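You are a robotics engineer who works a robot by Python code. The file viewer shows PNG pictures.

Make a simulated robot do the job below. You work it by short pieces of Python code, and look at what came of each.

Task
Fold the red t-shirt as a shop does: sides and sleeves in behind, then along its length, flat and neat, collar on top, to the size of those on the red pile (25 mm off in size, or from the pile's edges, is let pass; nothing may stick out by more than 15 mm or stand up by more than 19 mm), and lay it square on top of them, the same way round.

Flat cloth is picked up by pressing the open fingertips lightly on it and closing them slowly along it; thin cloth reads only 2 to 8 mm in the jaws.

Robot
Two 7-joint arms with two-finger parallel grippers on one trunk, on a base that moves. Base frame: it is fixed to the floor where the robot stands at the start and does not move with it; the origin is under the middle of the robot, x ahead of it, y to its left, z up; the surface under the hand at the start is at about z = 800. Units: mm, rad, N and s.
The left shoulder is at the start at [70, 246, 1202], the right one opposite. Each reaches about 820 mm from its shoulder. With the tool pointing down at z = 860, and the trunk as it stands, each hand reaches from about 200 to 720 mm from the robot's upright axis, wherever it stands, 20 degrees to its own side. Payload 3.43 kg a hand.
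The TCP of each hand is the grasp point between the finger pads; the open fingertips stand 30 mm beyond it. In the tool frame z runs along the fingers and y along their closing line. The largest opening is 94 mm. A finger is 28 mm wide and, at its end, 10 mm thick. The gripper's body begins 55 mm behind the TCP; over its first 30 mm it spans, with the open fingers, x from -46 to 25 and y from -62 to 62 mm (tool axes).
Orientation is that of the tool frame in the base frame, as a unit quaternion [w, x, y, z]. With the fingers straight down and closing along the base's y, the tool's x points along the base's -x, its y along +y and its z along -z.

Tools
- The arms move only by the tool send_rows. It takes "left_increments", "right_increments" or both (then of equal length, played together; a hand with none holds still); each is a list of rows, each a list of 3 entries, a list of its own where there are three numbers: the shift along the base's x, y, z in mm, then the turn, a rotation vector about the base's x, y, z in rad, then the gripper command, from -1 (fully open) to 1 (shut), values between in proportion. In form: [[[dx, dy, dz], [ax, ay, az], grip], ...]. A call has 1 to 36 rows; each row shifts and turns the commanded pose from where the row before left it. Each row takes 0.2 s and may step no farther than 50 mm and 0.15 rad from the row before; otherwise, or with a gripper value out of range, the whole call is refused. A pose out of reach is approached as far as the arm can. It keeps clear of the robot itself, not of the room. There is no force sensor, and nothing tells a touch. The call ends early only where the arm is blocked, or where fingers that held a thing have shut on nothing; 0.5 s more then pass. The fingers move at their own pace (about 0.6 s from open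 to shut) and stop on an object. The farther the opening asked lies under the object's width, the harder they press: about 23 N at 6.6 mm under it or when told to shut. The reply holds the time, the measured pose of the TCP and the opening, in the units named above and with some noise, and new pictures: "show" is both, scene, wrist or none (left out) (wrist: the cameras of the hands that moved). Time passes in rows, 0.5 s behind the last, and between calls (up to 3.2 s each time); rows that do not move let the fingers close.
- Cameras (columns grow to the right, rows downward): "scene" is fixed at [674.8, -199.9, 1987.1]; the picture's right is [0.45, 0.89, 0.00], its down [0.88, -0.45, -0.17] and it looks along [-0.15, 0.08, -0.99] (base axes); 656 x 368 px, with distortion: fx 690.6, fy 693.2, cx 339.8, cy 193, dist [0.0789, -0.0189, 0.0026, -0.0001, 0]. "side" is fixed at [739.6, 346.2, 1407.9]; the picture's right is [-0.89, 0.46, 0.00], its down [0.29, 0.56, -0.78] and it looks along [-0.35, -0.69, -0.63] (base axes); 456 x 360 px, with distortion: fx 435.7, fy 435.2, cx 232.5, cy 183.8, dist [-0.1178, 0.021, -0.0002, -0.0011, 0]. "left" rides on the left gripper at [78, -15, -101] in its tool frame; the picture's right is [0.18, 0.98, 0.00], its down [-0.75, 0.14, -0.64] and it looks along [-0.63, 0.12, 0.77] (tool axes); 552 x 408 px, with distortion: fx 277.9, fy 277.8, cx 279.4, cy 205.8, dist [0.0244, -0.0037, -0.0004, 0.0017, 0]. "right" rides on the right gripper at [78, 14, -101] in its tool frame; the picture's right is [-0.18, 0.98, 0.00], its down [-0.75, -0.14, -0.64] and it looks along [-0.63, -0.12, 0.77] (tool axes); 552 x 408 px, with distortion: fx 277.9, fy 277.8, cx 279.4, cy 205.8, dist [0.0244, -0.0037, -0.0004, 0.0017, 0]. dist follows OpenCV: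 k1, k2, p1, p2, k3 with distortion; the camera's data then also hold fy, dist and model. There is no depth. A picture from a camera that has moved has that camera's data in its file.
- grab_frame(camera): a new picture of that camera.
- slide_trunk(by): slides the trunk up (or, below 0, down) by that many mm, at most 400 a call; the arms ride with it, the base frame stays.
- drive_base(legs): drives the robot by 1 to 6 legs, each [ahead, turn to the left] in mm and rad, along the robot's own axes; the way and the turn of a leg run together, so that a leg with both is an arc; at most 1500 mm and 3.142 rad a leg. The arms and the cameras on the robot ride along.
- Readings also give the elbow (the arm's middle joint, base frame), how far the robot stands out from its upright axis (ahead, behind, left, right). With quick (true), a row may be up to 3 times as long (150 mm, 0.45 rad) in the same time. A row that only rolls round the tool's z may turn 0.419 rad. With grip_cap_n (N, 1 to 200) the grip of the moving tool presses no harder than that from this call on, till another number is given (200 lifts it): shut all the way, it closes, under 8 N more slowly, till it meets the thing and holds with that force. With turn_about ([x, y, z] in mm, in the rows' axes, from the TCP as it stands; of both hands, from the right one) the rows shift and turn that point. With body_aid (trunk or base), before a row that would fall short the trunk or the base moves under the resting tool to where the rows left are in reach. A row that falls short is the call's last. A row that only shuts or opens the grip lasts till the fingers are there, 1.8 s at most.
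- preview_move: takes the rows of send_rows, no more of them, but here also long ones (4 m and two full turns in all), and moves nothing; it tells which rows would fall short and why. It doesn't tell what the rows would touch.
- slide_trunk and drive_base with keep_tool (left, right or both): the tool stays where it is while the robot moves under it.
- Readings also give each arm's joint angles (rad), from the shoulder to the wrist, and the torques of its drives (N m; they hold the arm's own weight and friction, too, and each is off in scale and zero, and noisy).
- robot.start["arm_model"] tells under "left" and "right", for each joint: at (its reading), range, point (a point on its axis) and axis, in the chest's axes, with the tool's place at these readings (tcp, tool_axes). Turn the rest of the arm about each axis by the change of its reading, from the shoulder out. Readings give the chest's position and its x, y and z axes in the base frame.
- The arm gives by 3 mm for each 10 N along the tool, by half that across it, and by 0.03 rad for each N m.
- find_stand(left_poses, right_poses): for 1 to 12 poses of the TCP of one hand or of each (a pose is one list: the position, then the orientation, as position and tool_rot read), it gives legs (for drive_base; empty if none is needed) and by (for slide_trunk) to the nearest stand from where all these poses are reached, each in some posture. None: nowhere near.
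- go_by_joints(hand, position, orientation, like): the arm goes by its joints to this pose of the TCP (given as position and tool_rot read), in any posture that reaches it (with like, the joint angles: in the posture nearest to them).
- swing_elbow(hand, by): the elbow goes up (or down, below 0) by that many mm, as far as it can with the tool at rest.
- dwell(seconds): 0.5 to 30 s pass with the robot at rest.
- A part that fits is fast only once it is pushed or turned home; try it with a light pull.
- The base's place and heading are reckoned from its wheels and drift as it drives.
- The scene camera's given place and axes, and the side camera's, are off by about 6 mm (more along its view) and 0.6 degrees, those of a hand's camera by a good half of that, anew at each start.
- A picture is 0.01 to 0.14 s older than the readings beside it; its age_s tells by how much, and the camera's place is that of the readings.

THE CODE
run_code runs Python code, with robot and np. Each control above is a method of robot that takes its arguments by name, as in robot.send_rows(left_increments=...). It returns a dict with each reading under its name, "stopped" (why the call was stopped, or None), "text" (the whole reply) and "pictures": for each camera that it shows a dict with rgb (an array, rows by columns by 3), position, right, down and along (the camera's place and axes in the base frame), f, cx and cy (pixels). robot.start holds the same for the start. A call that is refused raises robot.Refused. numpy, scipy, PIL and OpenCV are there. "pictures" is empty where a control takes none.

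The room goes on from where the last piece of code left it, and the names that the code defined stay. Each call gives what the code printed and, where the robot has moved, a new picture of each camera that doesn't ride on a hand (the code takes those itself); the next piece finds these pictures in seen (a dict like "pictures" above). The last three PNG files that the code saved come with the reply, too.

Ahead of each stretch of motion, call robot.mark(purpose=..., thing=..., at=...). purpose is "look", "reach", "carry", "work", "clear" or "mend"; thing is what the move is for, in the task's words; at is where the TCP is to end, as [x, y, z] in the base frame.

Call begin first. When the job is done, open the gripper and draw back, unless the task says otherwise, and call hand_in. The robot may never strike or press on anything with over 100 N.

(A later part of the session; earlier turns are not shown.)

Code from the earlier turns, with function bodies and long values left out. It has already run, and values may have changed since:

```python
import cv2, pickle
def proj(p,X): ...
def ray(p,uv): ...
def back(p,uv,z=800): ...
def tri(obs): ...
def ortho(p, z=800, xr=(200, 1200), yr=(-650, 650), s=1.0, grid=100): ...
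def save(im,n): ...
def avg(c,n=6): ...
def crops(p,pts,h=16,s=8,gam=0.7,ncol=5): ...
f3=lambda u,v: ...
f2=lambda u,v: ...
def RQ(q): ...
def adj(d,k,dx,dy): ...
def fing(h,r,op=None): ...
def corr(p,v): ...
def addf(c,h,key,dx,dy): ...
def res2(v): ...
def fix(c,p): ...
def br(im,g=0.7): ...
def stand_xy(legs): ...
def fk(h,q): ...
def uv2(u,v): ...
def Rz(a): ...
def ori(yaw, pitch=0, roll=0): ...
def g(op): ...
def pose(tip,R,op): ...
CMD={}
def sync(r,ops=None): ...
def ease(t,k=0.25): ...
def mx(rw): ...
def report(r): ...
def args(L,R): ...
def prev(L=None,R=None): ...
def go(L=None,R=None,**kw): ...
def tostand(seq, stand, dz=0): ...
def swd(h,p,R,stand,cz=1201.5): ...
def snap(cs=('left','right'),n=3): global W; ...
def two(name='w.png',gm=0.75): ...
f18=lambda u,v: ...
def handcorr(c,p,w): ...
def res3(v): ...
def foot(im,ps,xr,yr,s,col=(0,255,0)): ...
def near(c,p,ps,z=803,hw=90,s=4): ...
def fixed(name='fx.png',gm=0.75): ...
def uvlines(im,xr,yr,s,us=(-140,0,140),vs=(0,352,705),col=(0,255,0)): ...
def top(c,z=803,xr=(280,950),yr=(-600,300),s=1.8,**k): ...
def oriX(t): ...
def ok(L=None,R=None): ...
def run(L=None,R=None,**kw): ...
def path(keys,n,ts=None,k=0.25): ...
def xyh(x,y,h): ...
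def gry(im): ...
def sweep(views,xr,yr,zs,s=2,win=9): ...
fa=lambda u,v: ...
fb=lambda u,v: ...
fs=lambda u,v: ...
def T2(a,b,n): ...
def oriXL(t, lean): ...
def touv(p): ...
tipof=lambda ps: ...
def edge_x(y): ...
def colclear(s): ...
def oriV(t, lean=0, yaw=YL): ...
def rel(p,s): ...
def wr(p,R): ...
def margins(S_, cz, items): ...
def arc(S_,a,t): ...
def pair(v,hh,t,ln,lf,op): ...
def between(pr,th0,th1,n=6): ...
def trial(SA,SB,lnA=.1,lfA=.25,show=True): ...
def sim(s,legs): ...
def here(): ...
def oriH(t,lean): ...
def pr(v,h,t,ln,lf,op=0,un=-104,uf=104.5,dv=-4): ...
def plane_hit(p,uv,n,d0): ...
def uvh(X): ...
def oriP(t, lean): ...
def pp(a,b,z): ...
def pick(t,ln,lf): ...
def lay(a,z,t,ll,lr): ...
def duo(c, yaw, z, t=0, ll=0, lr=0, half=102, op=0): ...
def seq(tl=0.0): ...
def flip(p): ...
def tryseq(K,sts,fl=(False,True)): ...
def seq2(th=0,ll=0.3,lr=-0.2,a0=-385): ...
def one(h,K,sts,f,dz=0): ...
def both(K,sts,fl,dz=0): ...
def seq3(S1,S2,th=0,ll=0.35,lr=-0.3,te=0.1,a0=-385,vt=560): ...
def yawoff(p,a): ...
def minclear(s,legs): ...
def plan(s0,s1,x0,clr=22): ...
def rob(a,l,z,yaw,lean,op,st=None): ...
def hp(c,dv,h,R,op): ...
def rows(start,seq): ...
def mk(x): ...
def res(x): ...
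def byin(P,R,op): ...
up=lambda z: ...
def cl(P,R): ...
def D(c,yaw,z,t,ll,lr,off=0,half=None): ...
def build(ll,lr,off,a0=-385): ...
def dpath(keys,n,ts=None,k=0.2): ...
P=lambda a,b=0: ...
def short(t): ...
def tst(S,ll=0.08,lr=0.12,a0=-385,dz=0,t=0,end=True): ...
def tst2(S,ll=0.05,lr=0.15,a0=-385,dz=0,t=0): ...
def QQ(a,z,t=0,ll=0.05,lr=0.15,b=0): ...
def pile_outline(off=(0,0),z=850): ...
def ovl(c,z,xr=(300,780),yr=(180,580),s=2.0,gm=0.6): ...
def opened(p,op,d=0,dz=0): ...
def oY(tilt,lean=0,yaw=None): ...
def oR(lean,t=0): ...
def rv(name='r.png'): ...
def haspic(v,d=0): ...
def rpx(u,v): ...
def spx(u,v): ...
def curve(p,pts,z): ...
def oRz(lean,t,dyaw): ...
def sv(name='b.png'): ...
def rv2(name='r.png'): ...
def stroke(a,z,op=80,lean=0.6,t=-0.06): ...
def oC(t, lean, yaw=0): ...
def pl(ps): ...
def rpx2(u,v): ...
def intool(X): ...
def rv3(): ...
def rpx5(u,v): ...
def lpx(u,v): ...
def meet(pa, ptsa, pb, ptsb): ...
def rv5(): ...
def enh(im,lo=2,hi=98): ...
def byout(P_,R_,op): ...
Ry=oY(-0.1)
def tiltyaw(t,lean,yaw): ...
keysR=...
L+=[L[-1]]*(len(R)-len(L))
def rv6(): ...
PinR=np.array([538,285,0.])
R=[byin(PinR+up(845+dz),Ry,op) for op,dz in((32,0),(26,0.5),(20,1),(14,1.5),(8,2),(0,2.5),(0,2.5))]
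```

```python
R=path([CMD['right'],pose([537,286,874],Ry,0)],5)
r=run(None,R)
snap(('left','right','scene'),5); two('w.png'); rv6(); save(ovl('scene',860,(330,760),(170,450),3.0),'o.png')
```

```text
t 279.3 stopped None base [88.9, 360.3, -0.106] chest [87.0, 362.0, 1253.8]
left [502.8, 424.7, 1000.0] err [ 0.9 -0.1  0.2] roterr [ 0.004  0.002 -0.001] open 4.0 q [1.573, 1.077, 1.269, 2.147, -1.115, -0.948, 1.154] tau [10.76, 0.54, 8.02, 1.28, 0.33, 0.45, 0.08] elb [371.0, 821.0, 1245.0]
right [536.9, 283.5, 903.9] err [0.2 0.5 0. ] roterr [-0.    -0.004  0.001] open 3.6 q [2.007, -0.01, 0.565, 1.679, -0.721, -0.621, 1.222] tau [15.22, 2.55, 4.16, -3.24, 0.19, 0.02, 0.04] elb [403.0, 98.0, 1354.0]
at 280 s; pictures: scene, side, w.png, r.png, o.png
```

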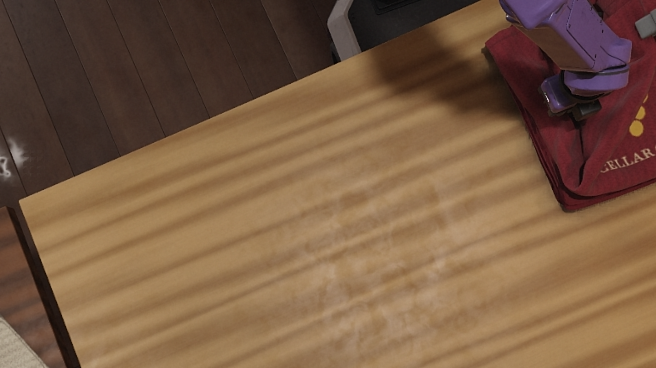

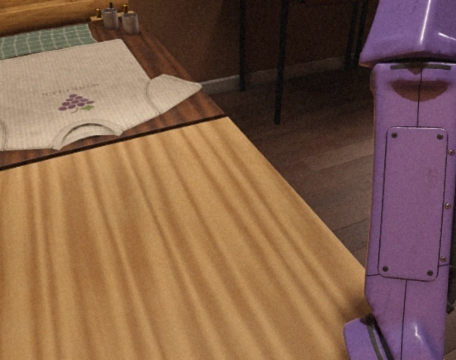

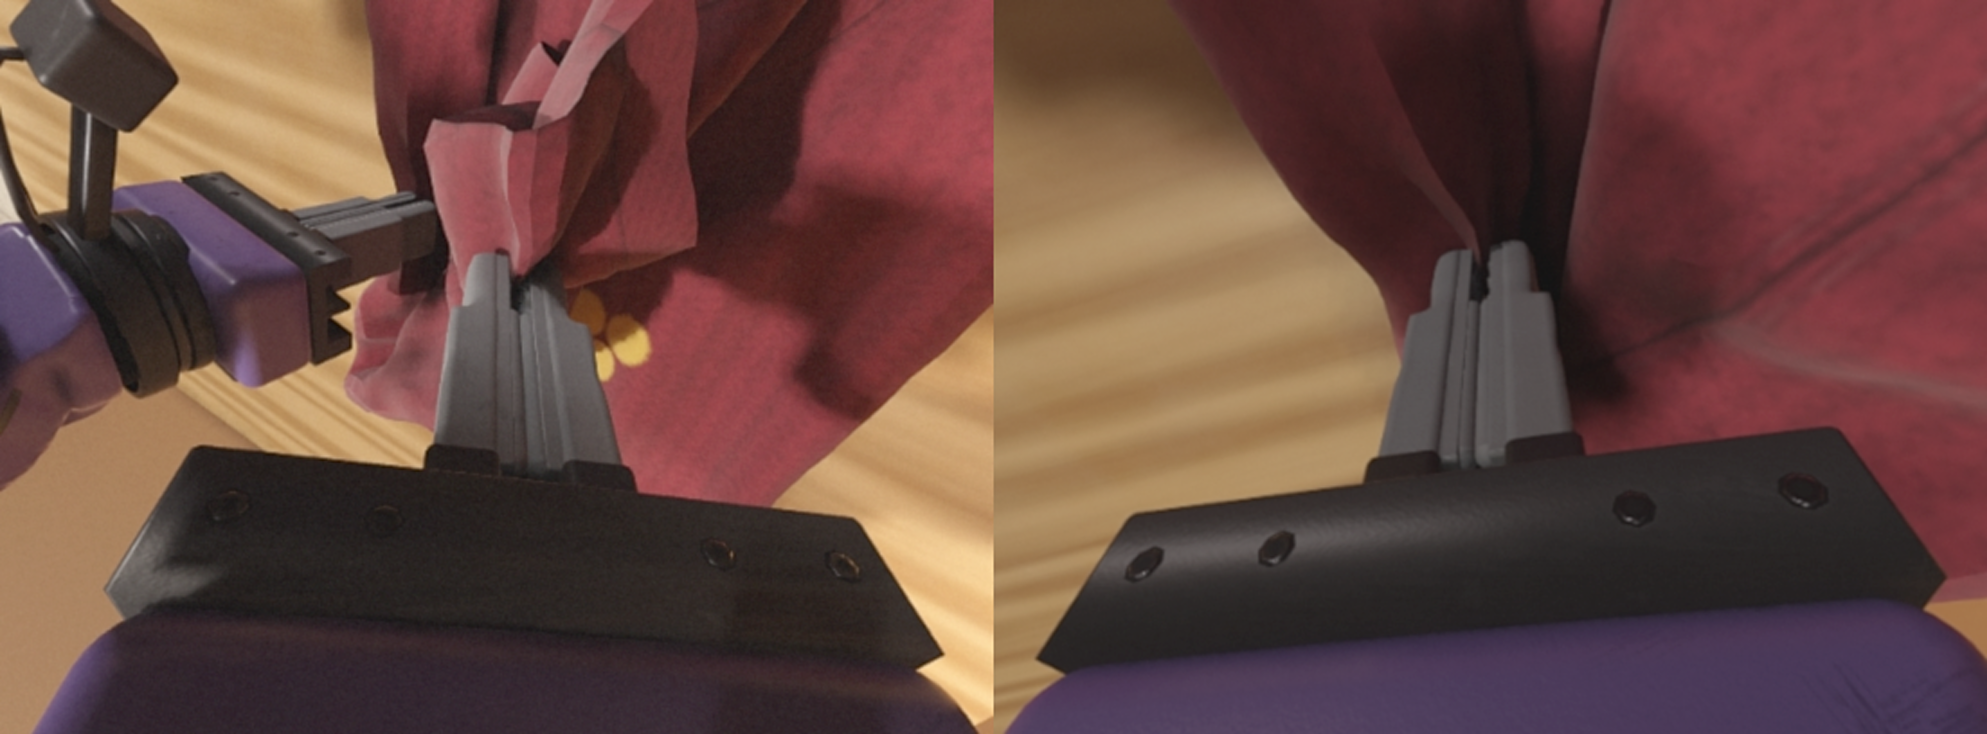

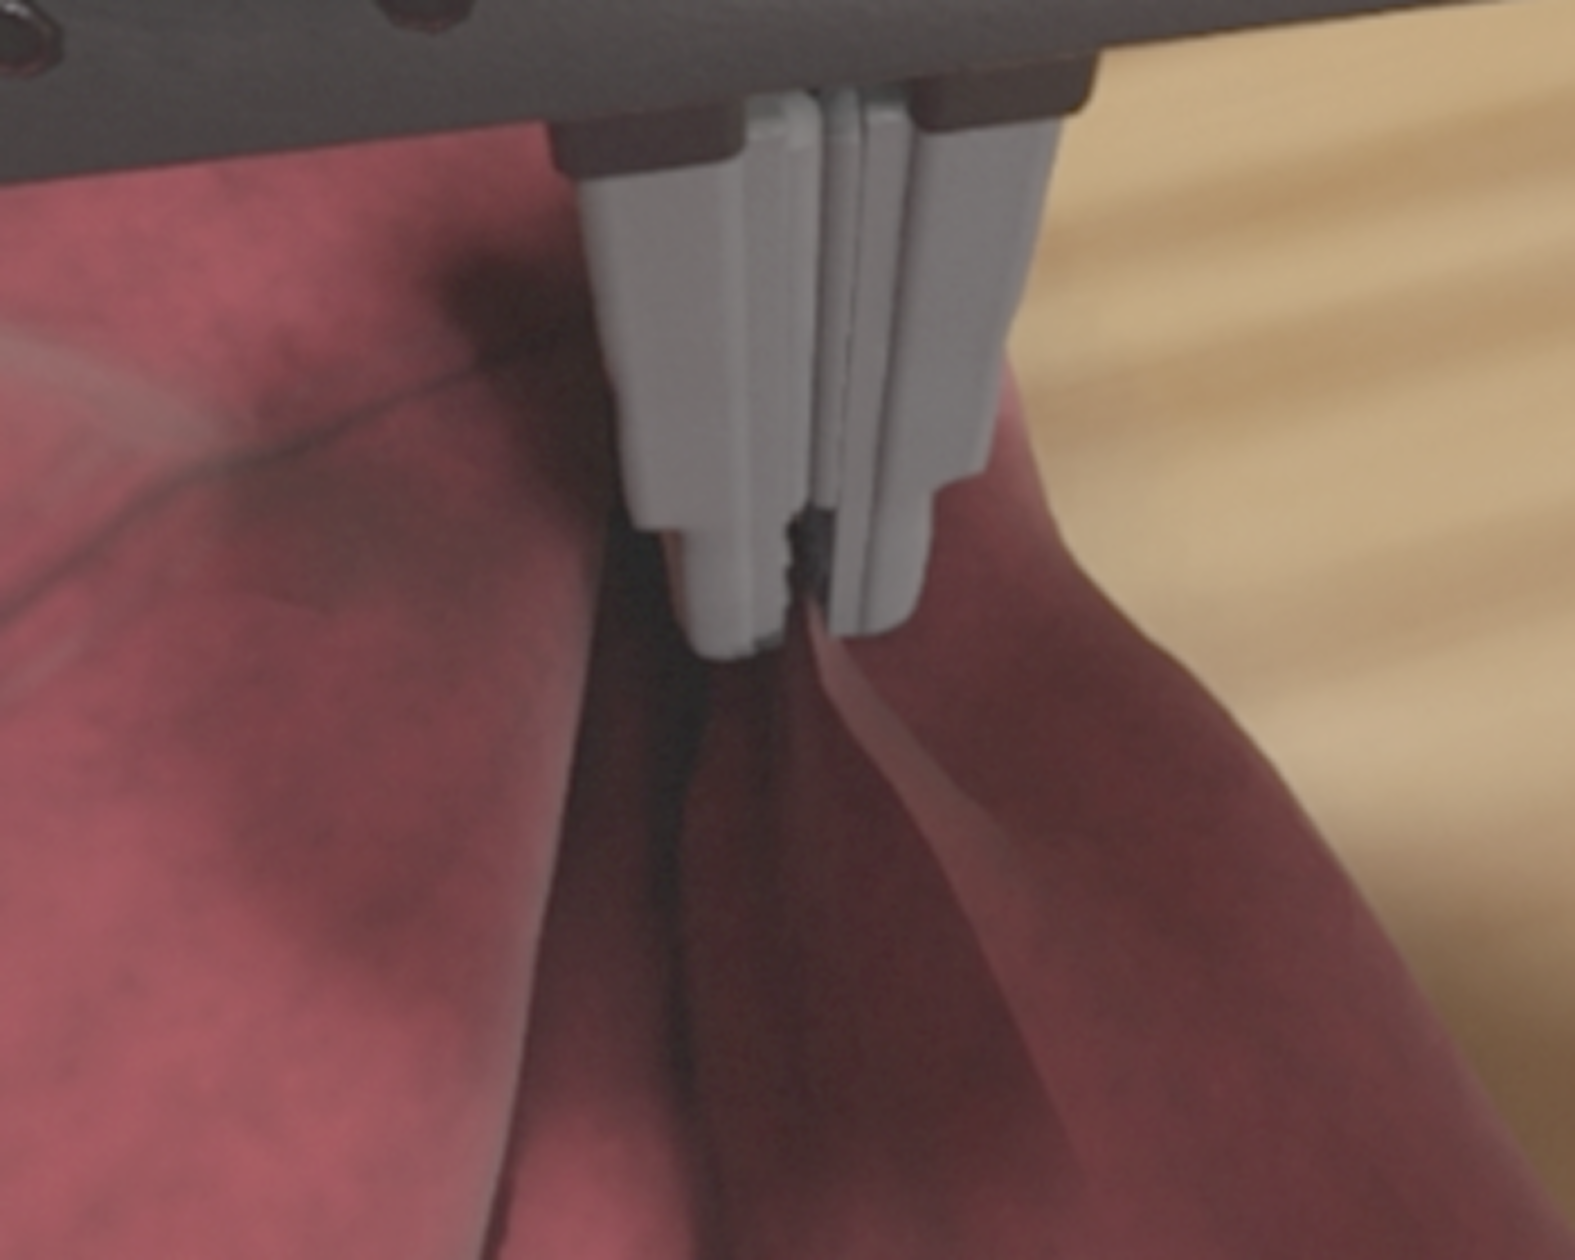

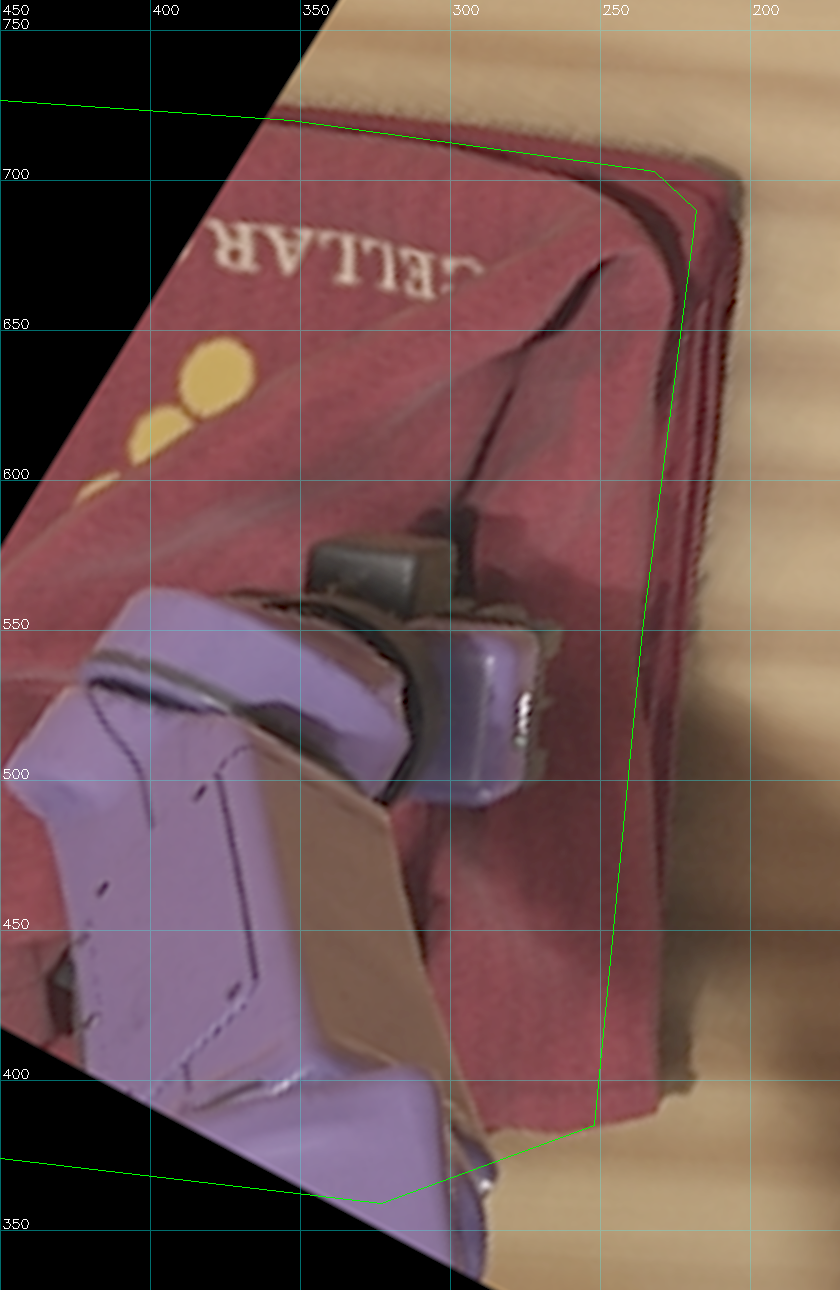

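```python
Po=np.array([537,287,0.])
R=[pose([537,291,870],Ry,0),pose([537,293,861],Ry,0),pose([537,290,853],Ry,0),pose([537,289,849],Ry,0)]
R+=[byout(Po+up(848.5),oY(-0.1-0.002*op),op) for op in(12,19,26,33,40,44)]
r=run(None,R)
snap(('left','right','scene'),5); two('w.png'); rv6(); save(ovl('scene',860,(330,760),(170,450),3.0),'o.png')
```

```text
t 283.1 stopped None base [88.9, 360.3, -0.106] chest [87.0, 362.0, 1253.8]
left [502.7, 424.8, 1000.0] err [ 0.8 -0.   0.2] roterr [ 0.002  0.002 -0.001] open 4.0 q [1.573, 1.077, 1.269, 2.147, -1.117, -0.948, 1.154] tau [10.77, 0.8, 8.06, 1.23, 0.34, 0.45, 0.04] elb [371.0, 821.0, 1245.0]
right [538.8, 303.0, 881.8] err [-0.   0.1 -0.3] roterr [0.001 0.003 0.001] open 44.6 q [1.92, -0.009, 0.576, 1.627, -0.737, -0.538, 1.166] tau [14.34, 1.98, 4.6, -3.03, 0.23, 0.21, 0.0] elb [410.0, 97.0, 1330.0]
at 283 s; pictures: scene, side, w.png, r.png, o.png
```

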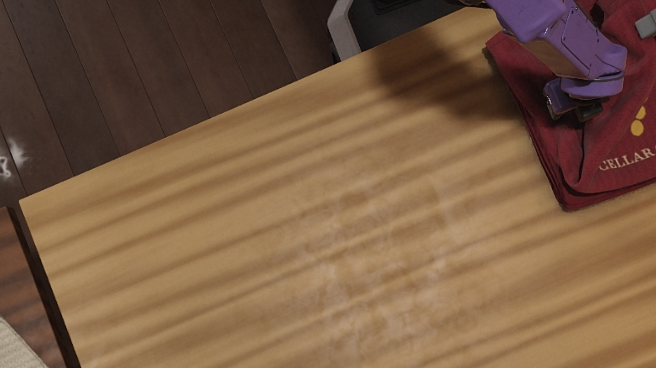

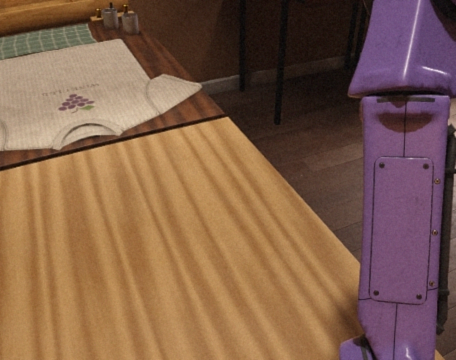

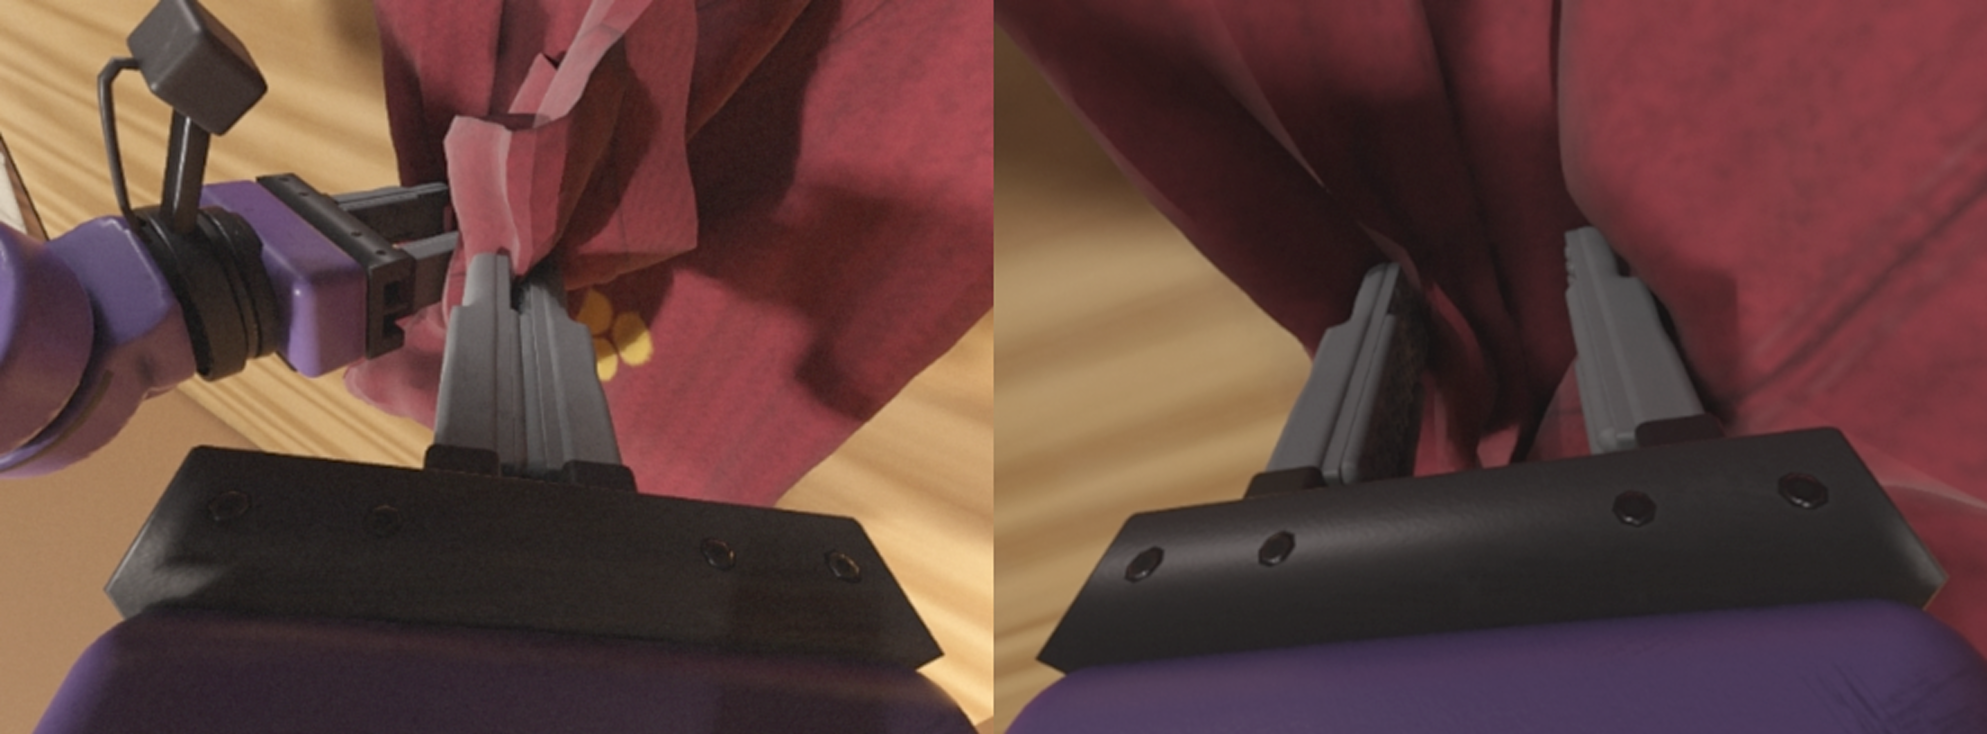

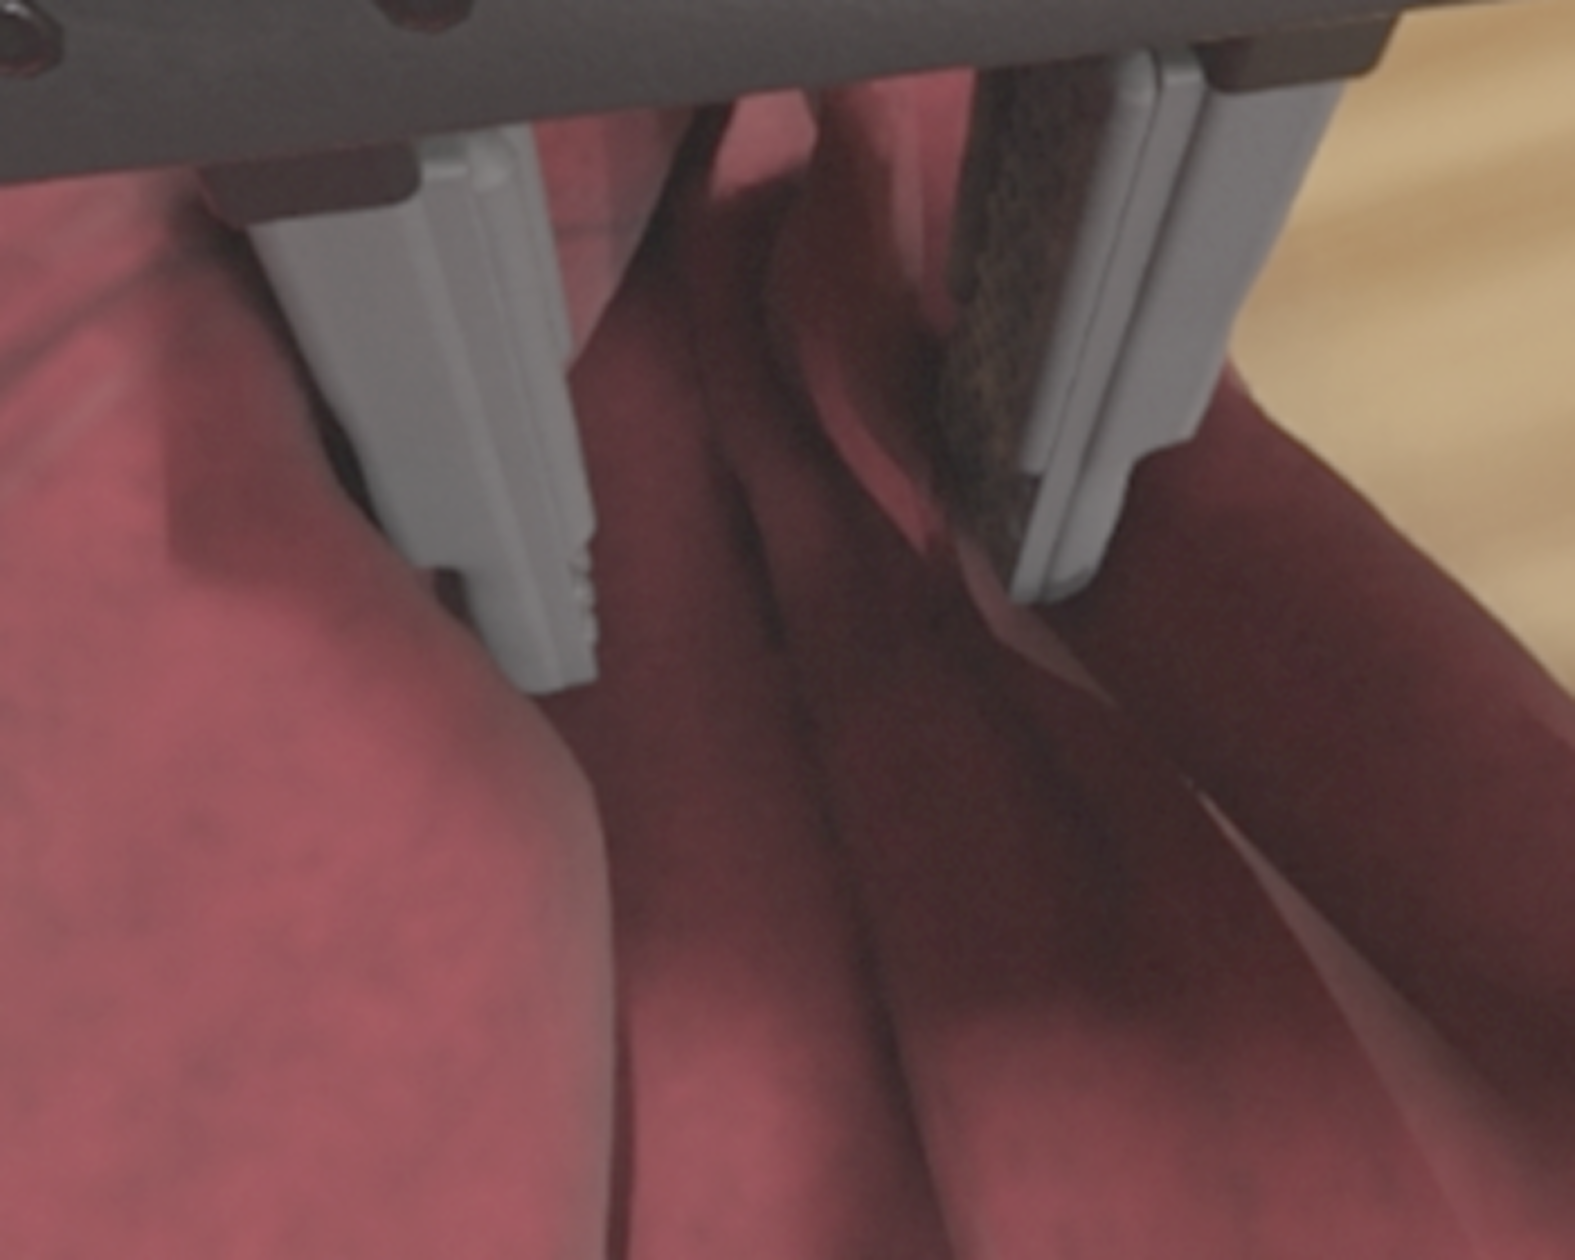

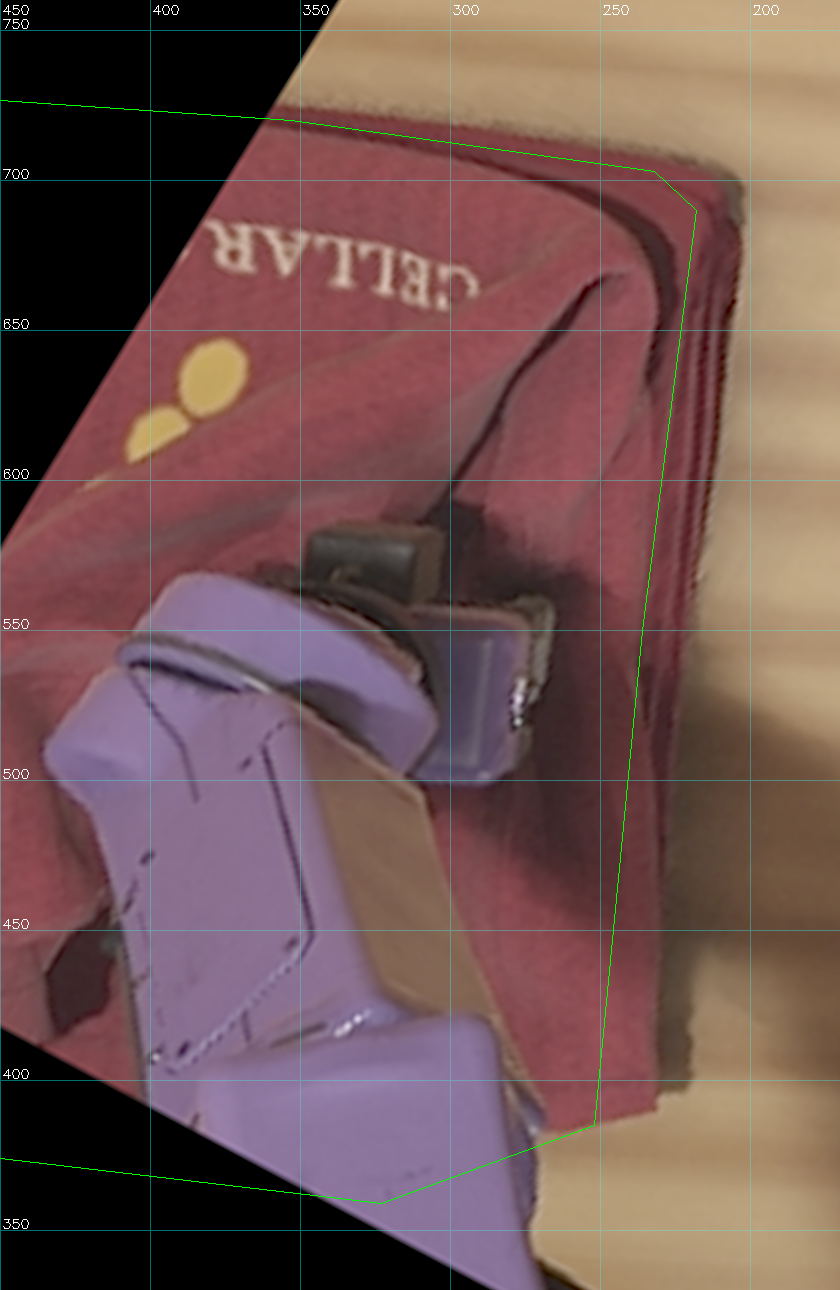

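```python
Rt_=CMD['right'][1]
R=[byout(Po+[0.1*d,d,850+0.1*d],Rt_,44-0.75*d) for d in(4,9,14,18)]
r=run(None,R)
snap(('left','right','scene'),5); rv6(); save(ovl('scene',860,(330,760),(170,450),3.0),'o.png')
```

```text
t 284.4 stopped None base [88.9, 360.3, -0.106] chest [87.0, 362.0, 1253.8]
left [502.7, 424.7, 1000.1] err [ 0.8 -0.1  0.3] roterr [ 0.002  0.002 -0.001] open 4.0 q [1.573, 1.077, 1.269, 2.147, -1.117, -0.948, 1.154] tau [10.73, 0.71, 8.1, 1.23, 0.32, 0.47, 0.06] elb [371.0, 821.0, 1245.0]
right [539.9, 314.1, 884.0] err [ 0.  -0.2 -0.1] roterr [0.001 0.003 0.001] open 28.7 q [1.918, -0.033, 0.588, 1.606, -0.721, -0.55, 1.178] tau [14.8, 0.94, 5.04, -3.07, 0.23, 0.24, 0.08] elb [410.0, 105.0, 1329.0]
at 286 s; pictures: scene, side, r.png, o.png
```

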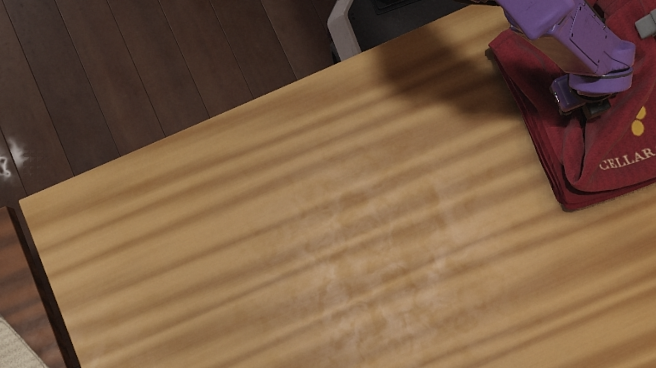

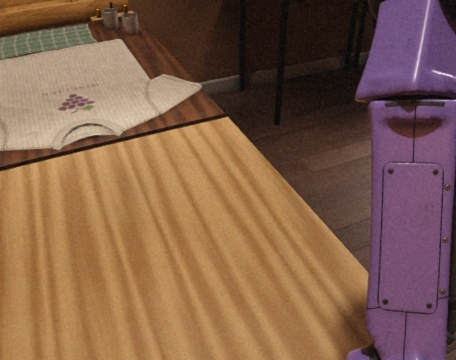

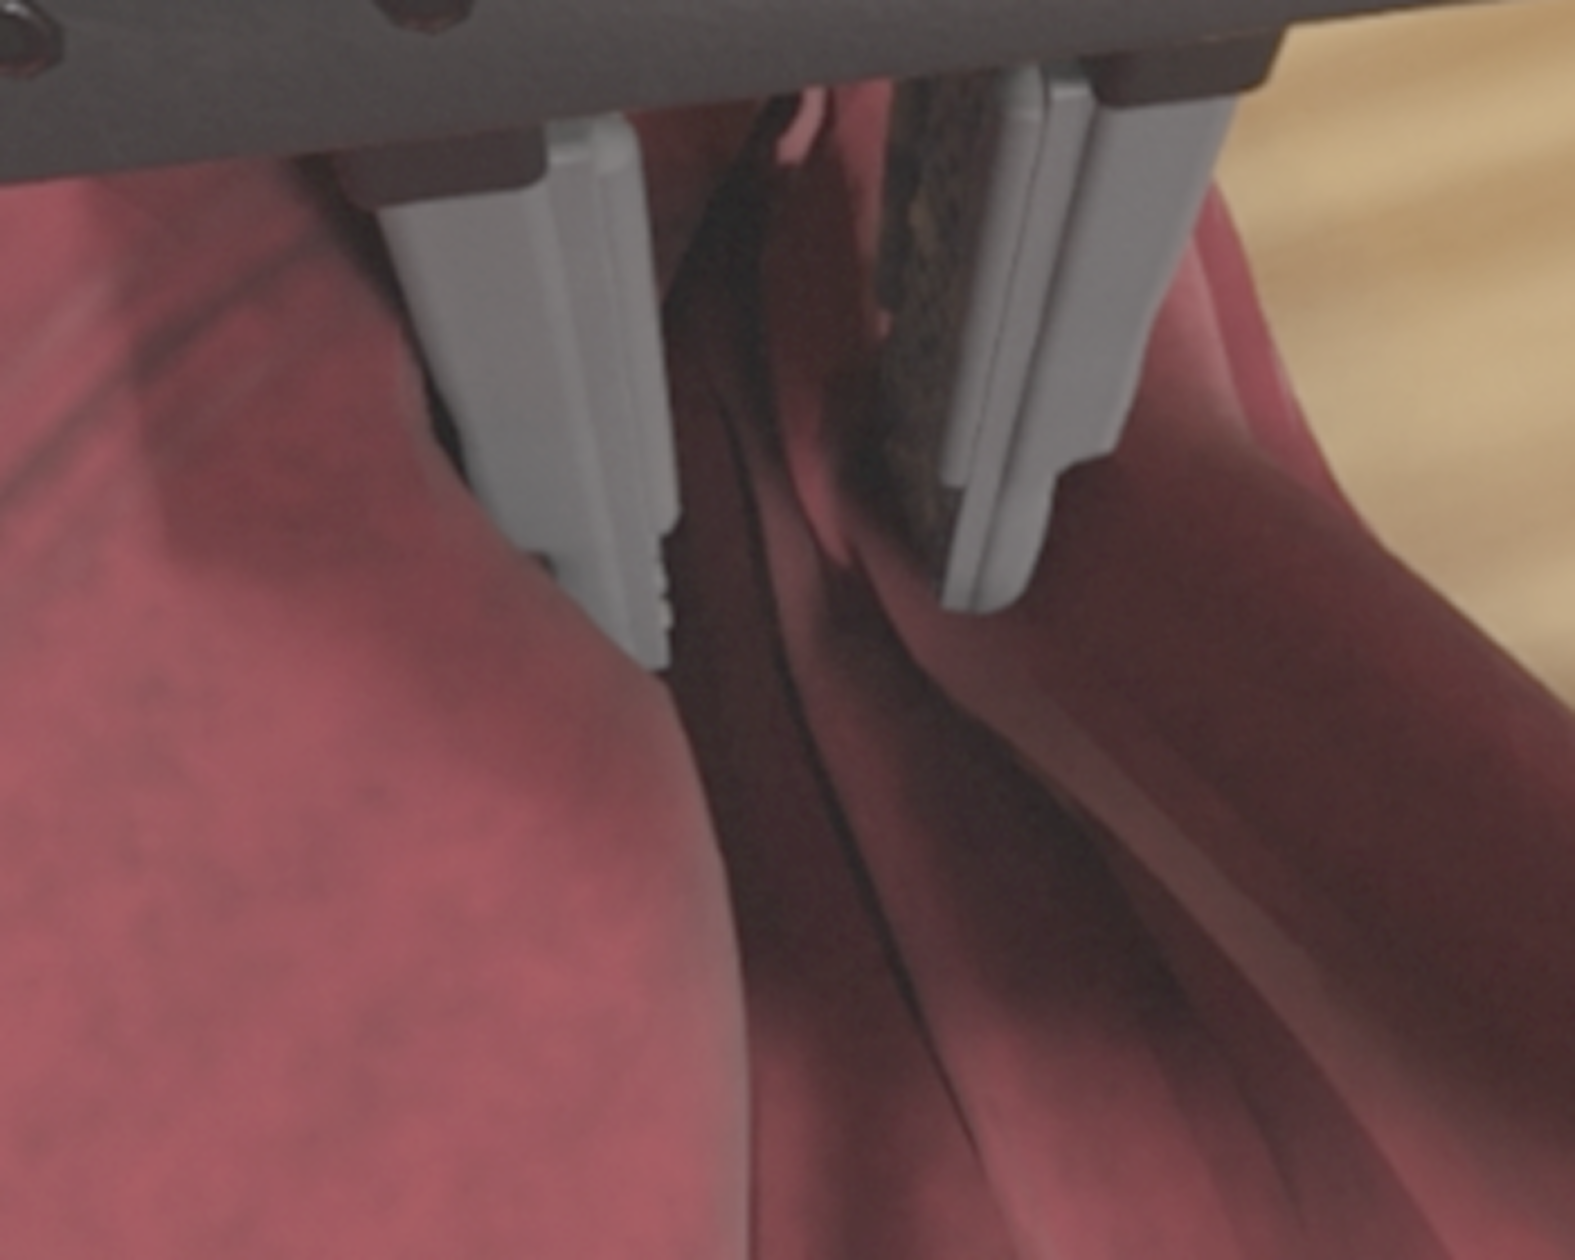

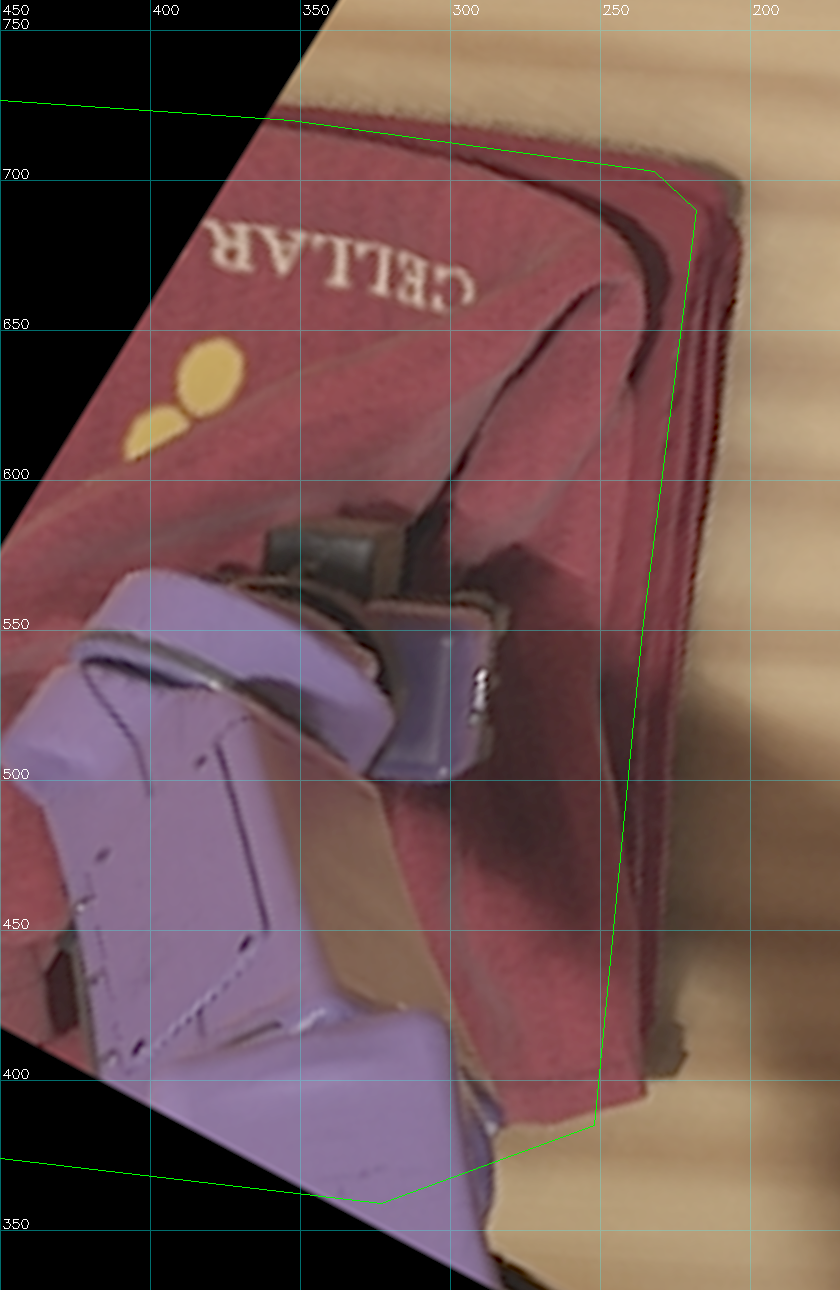

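```python
PinR2=np.array([425,296,0.])
t0=tipof(CMD['right'])
keys=[CMD['right'],pose(t0+[0,-3,16],Rt_,29),pose([530,295,895],oY(-0.17),32),pose([470,278,905],oY(-0.13),38),byin(PinR2+up(893),Ry,38)]
R=path(keys,11,ts=[0,0.2,0.42,0.72,1])
robot.mark(purpose='mend',thing='red t-shirt',at=[round(float(v)) for v in R[-1][0]])
r=run(None,R)
snap(('left','right','scene'),5); two('w.png'); rv6(); save(ovl('scene',860,(330,760),(170,450),3.0),'o.png')
```

```text
t 288.3 stopped None base [88.9, 360.3, -0.106] chest [86.9, 362.2, 1253.3]
left [502.7, 424.8, 1000.1] err [ 0.8 -0.   0.3] roterr [ 0.002  0.002 -0.001] open 4.0 q [1.574, 1.077, 1.269, 2.147, -1.115, -0.949, 1.155] tau [10.67, 1.17, 8.03, 1.27, 0.31, 0.48, 0.06] elb [371.0, 821.0, 1245.0]
right [423.1, 274.2, 921.3] err [ 0.6 -0.   0.3] roterr [ 0.006 -0.003 -0.001] open 38.6 q [2.297, -0.157, 0.496, 2.135, -0.853, -0.253, 1.41] tau [11.46, 3.18, 1.88, -1.71, 0.05, 0.19, 0.07] elb [364.0, 143.0, 1422.0]
at 288 s; pictures: scene, side, w.png, r.png, o.png
```

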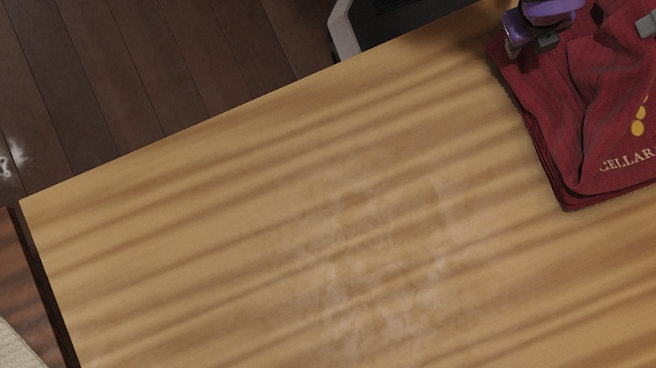

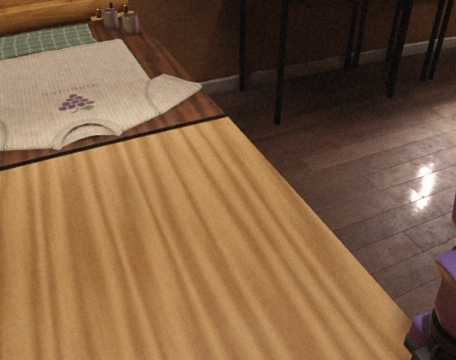

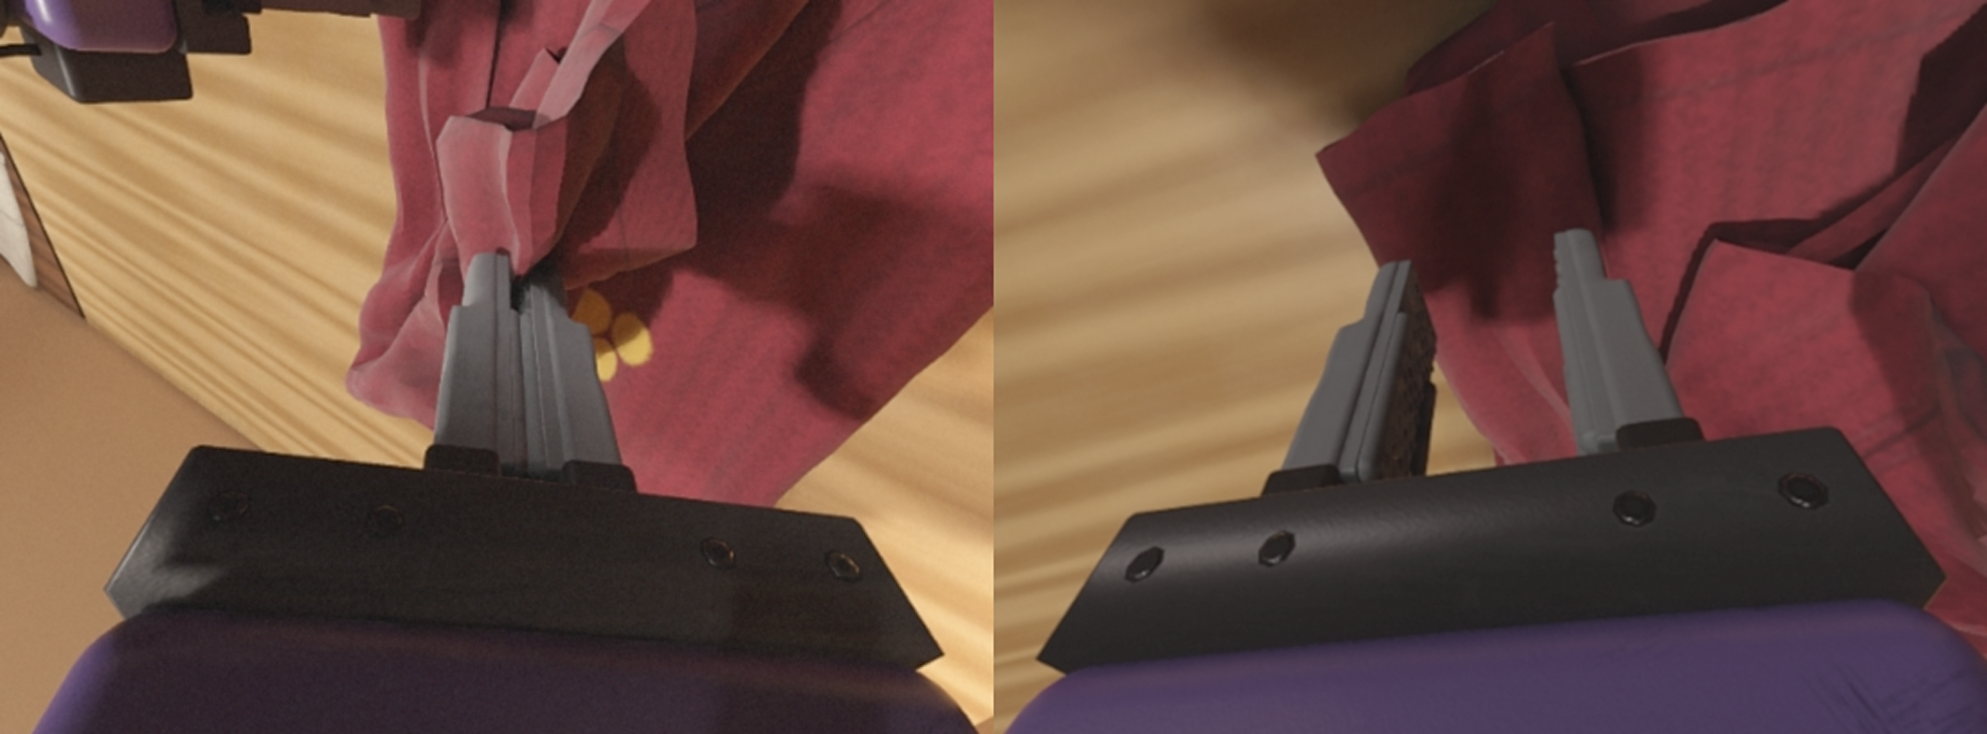

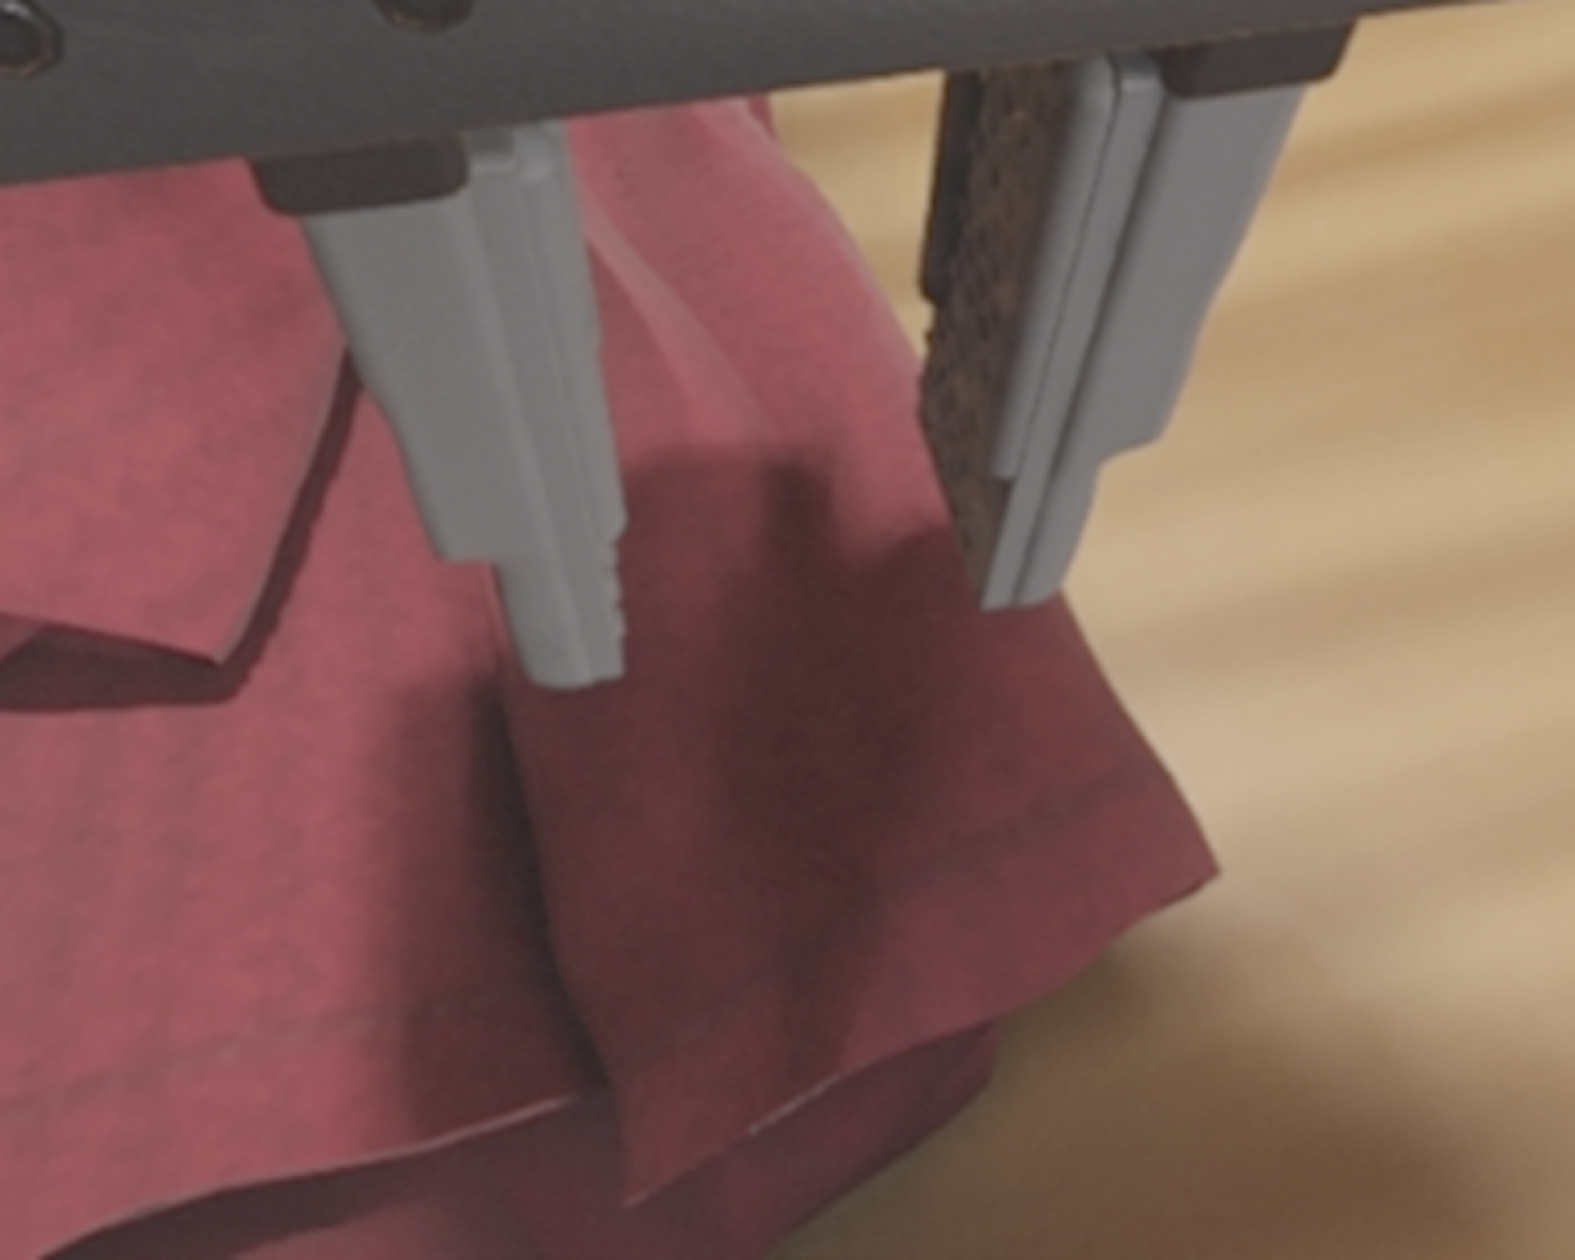

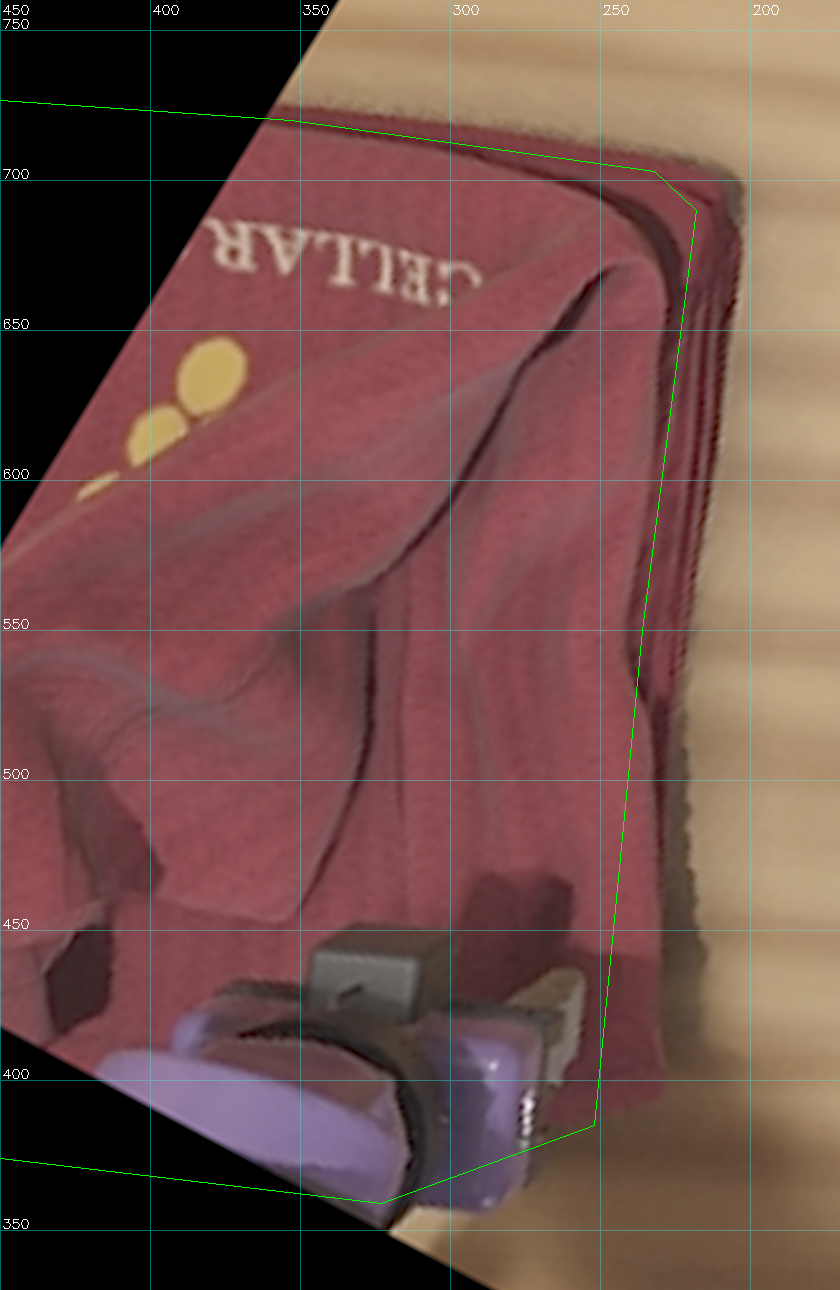

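```python
save(np.hstack([ovl('right',858,(330,600),(200,420),4.0),ovl('left',858,(330,600),(200,420),4.0)]),'o.png')
```

```text
at 288 s; pictures: o.png
```

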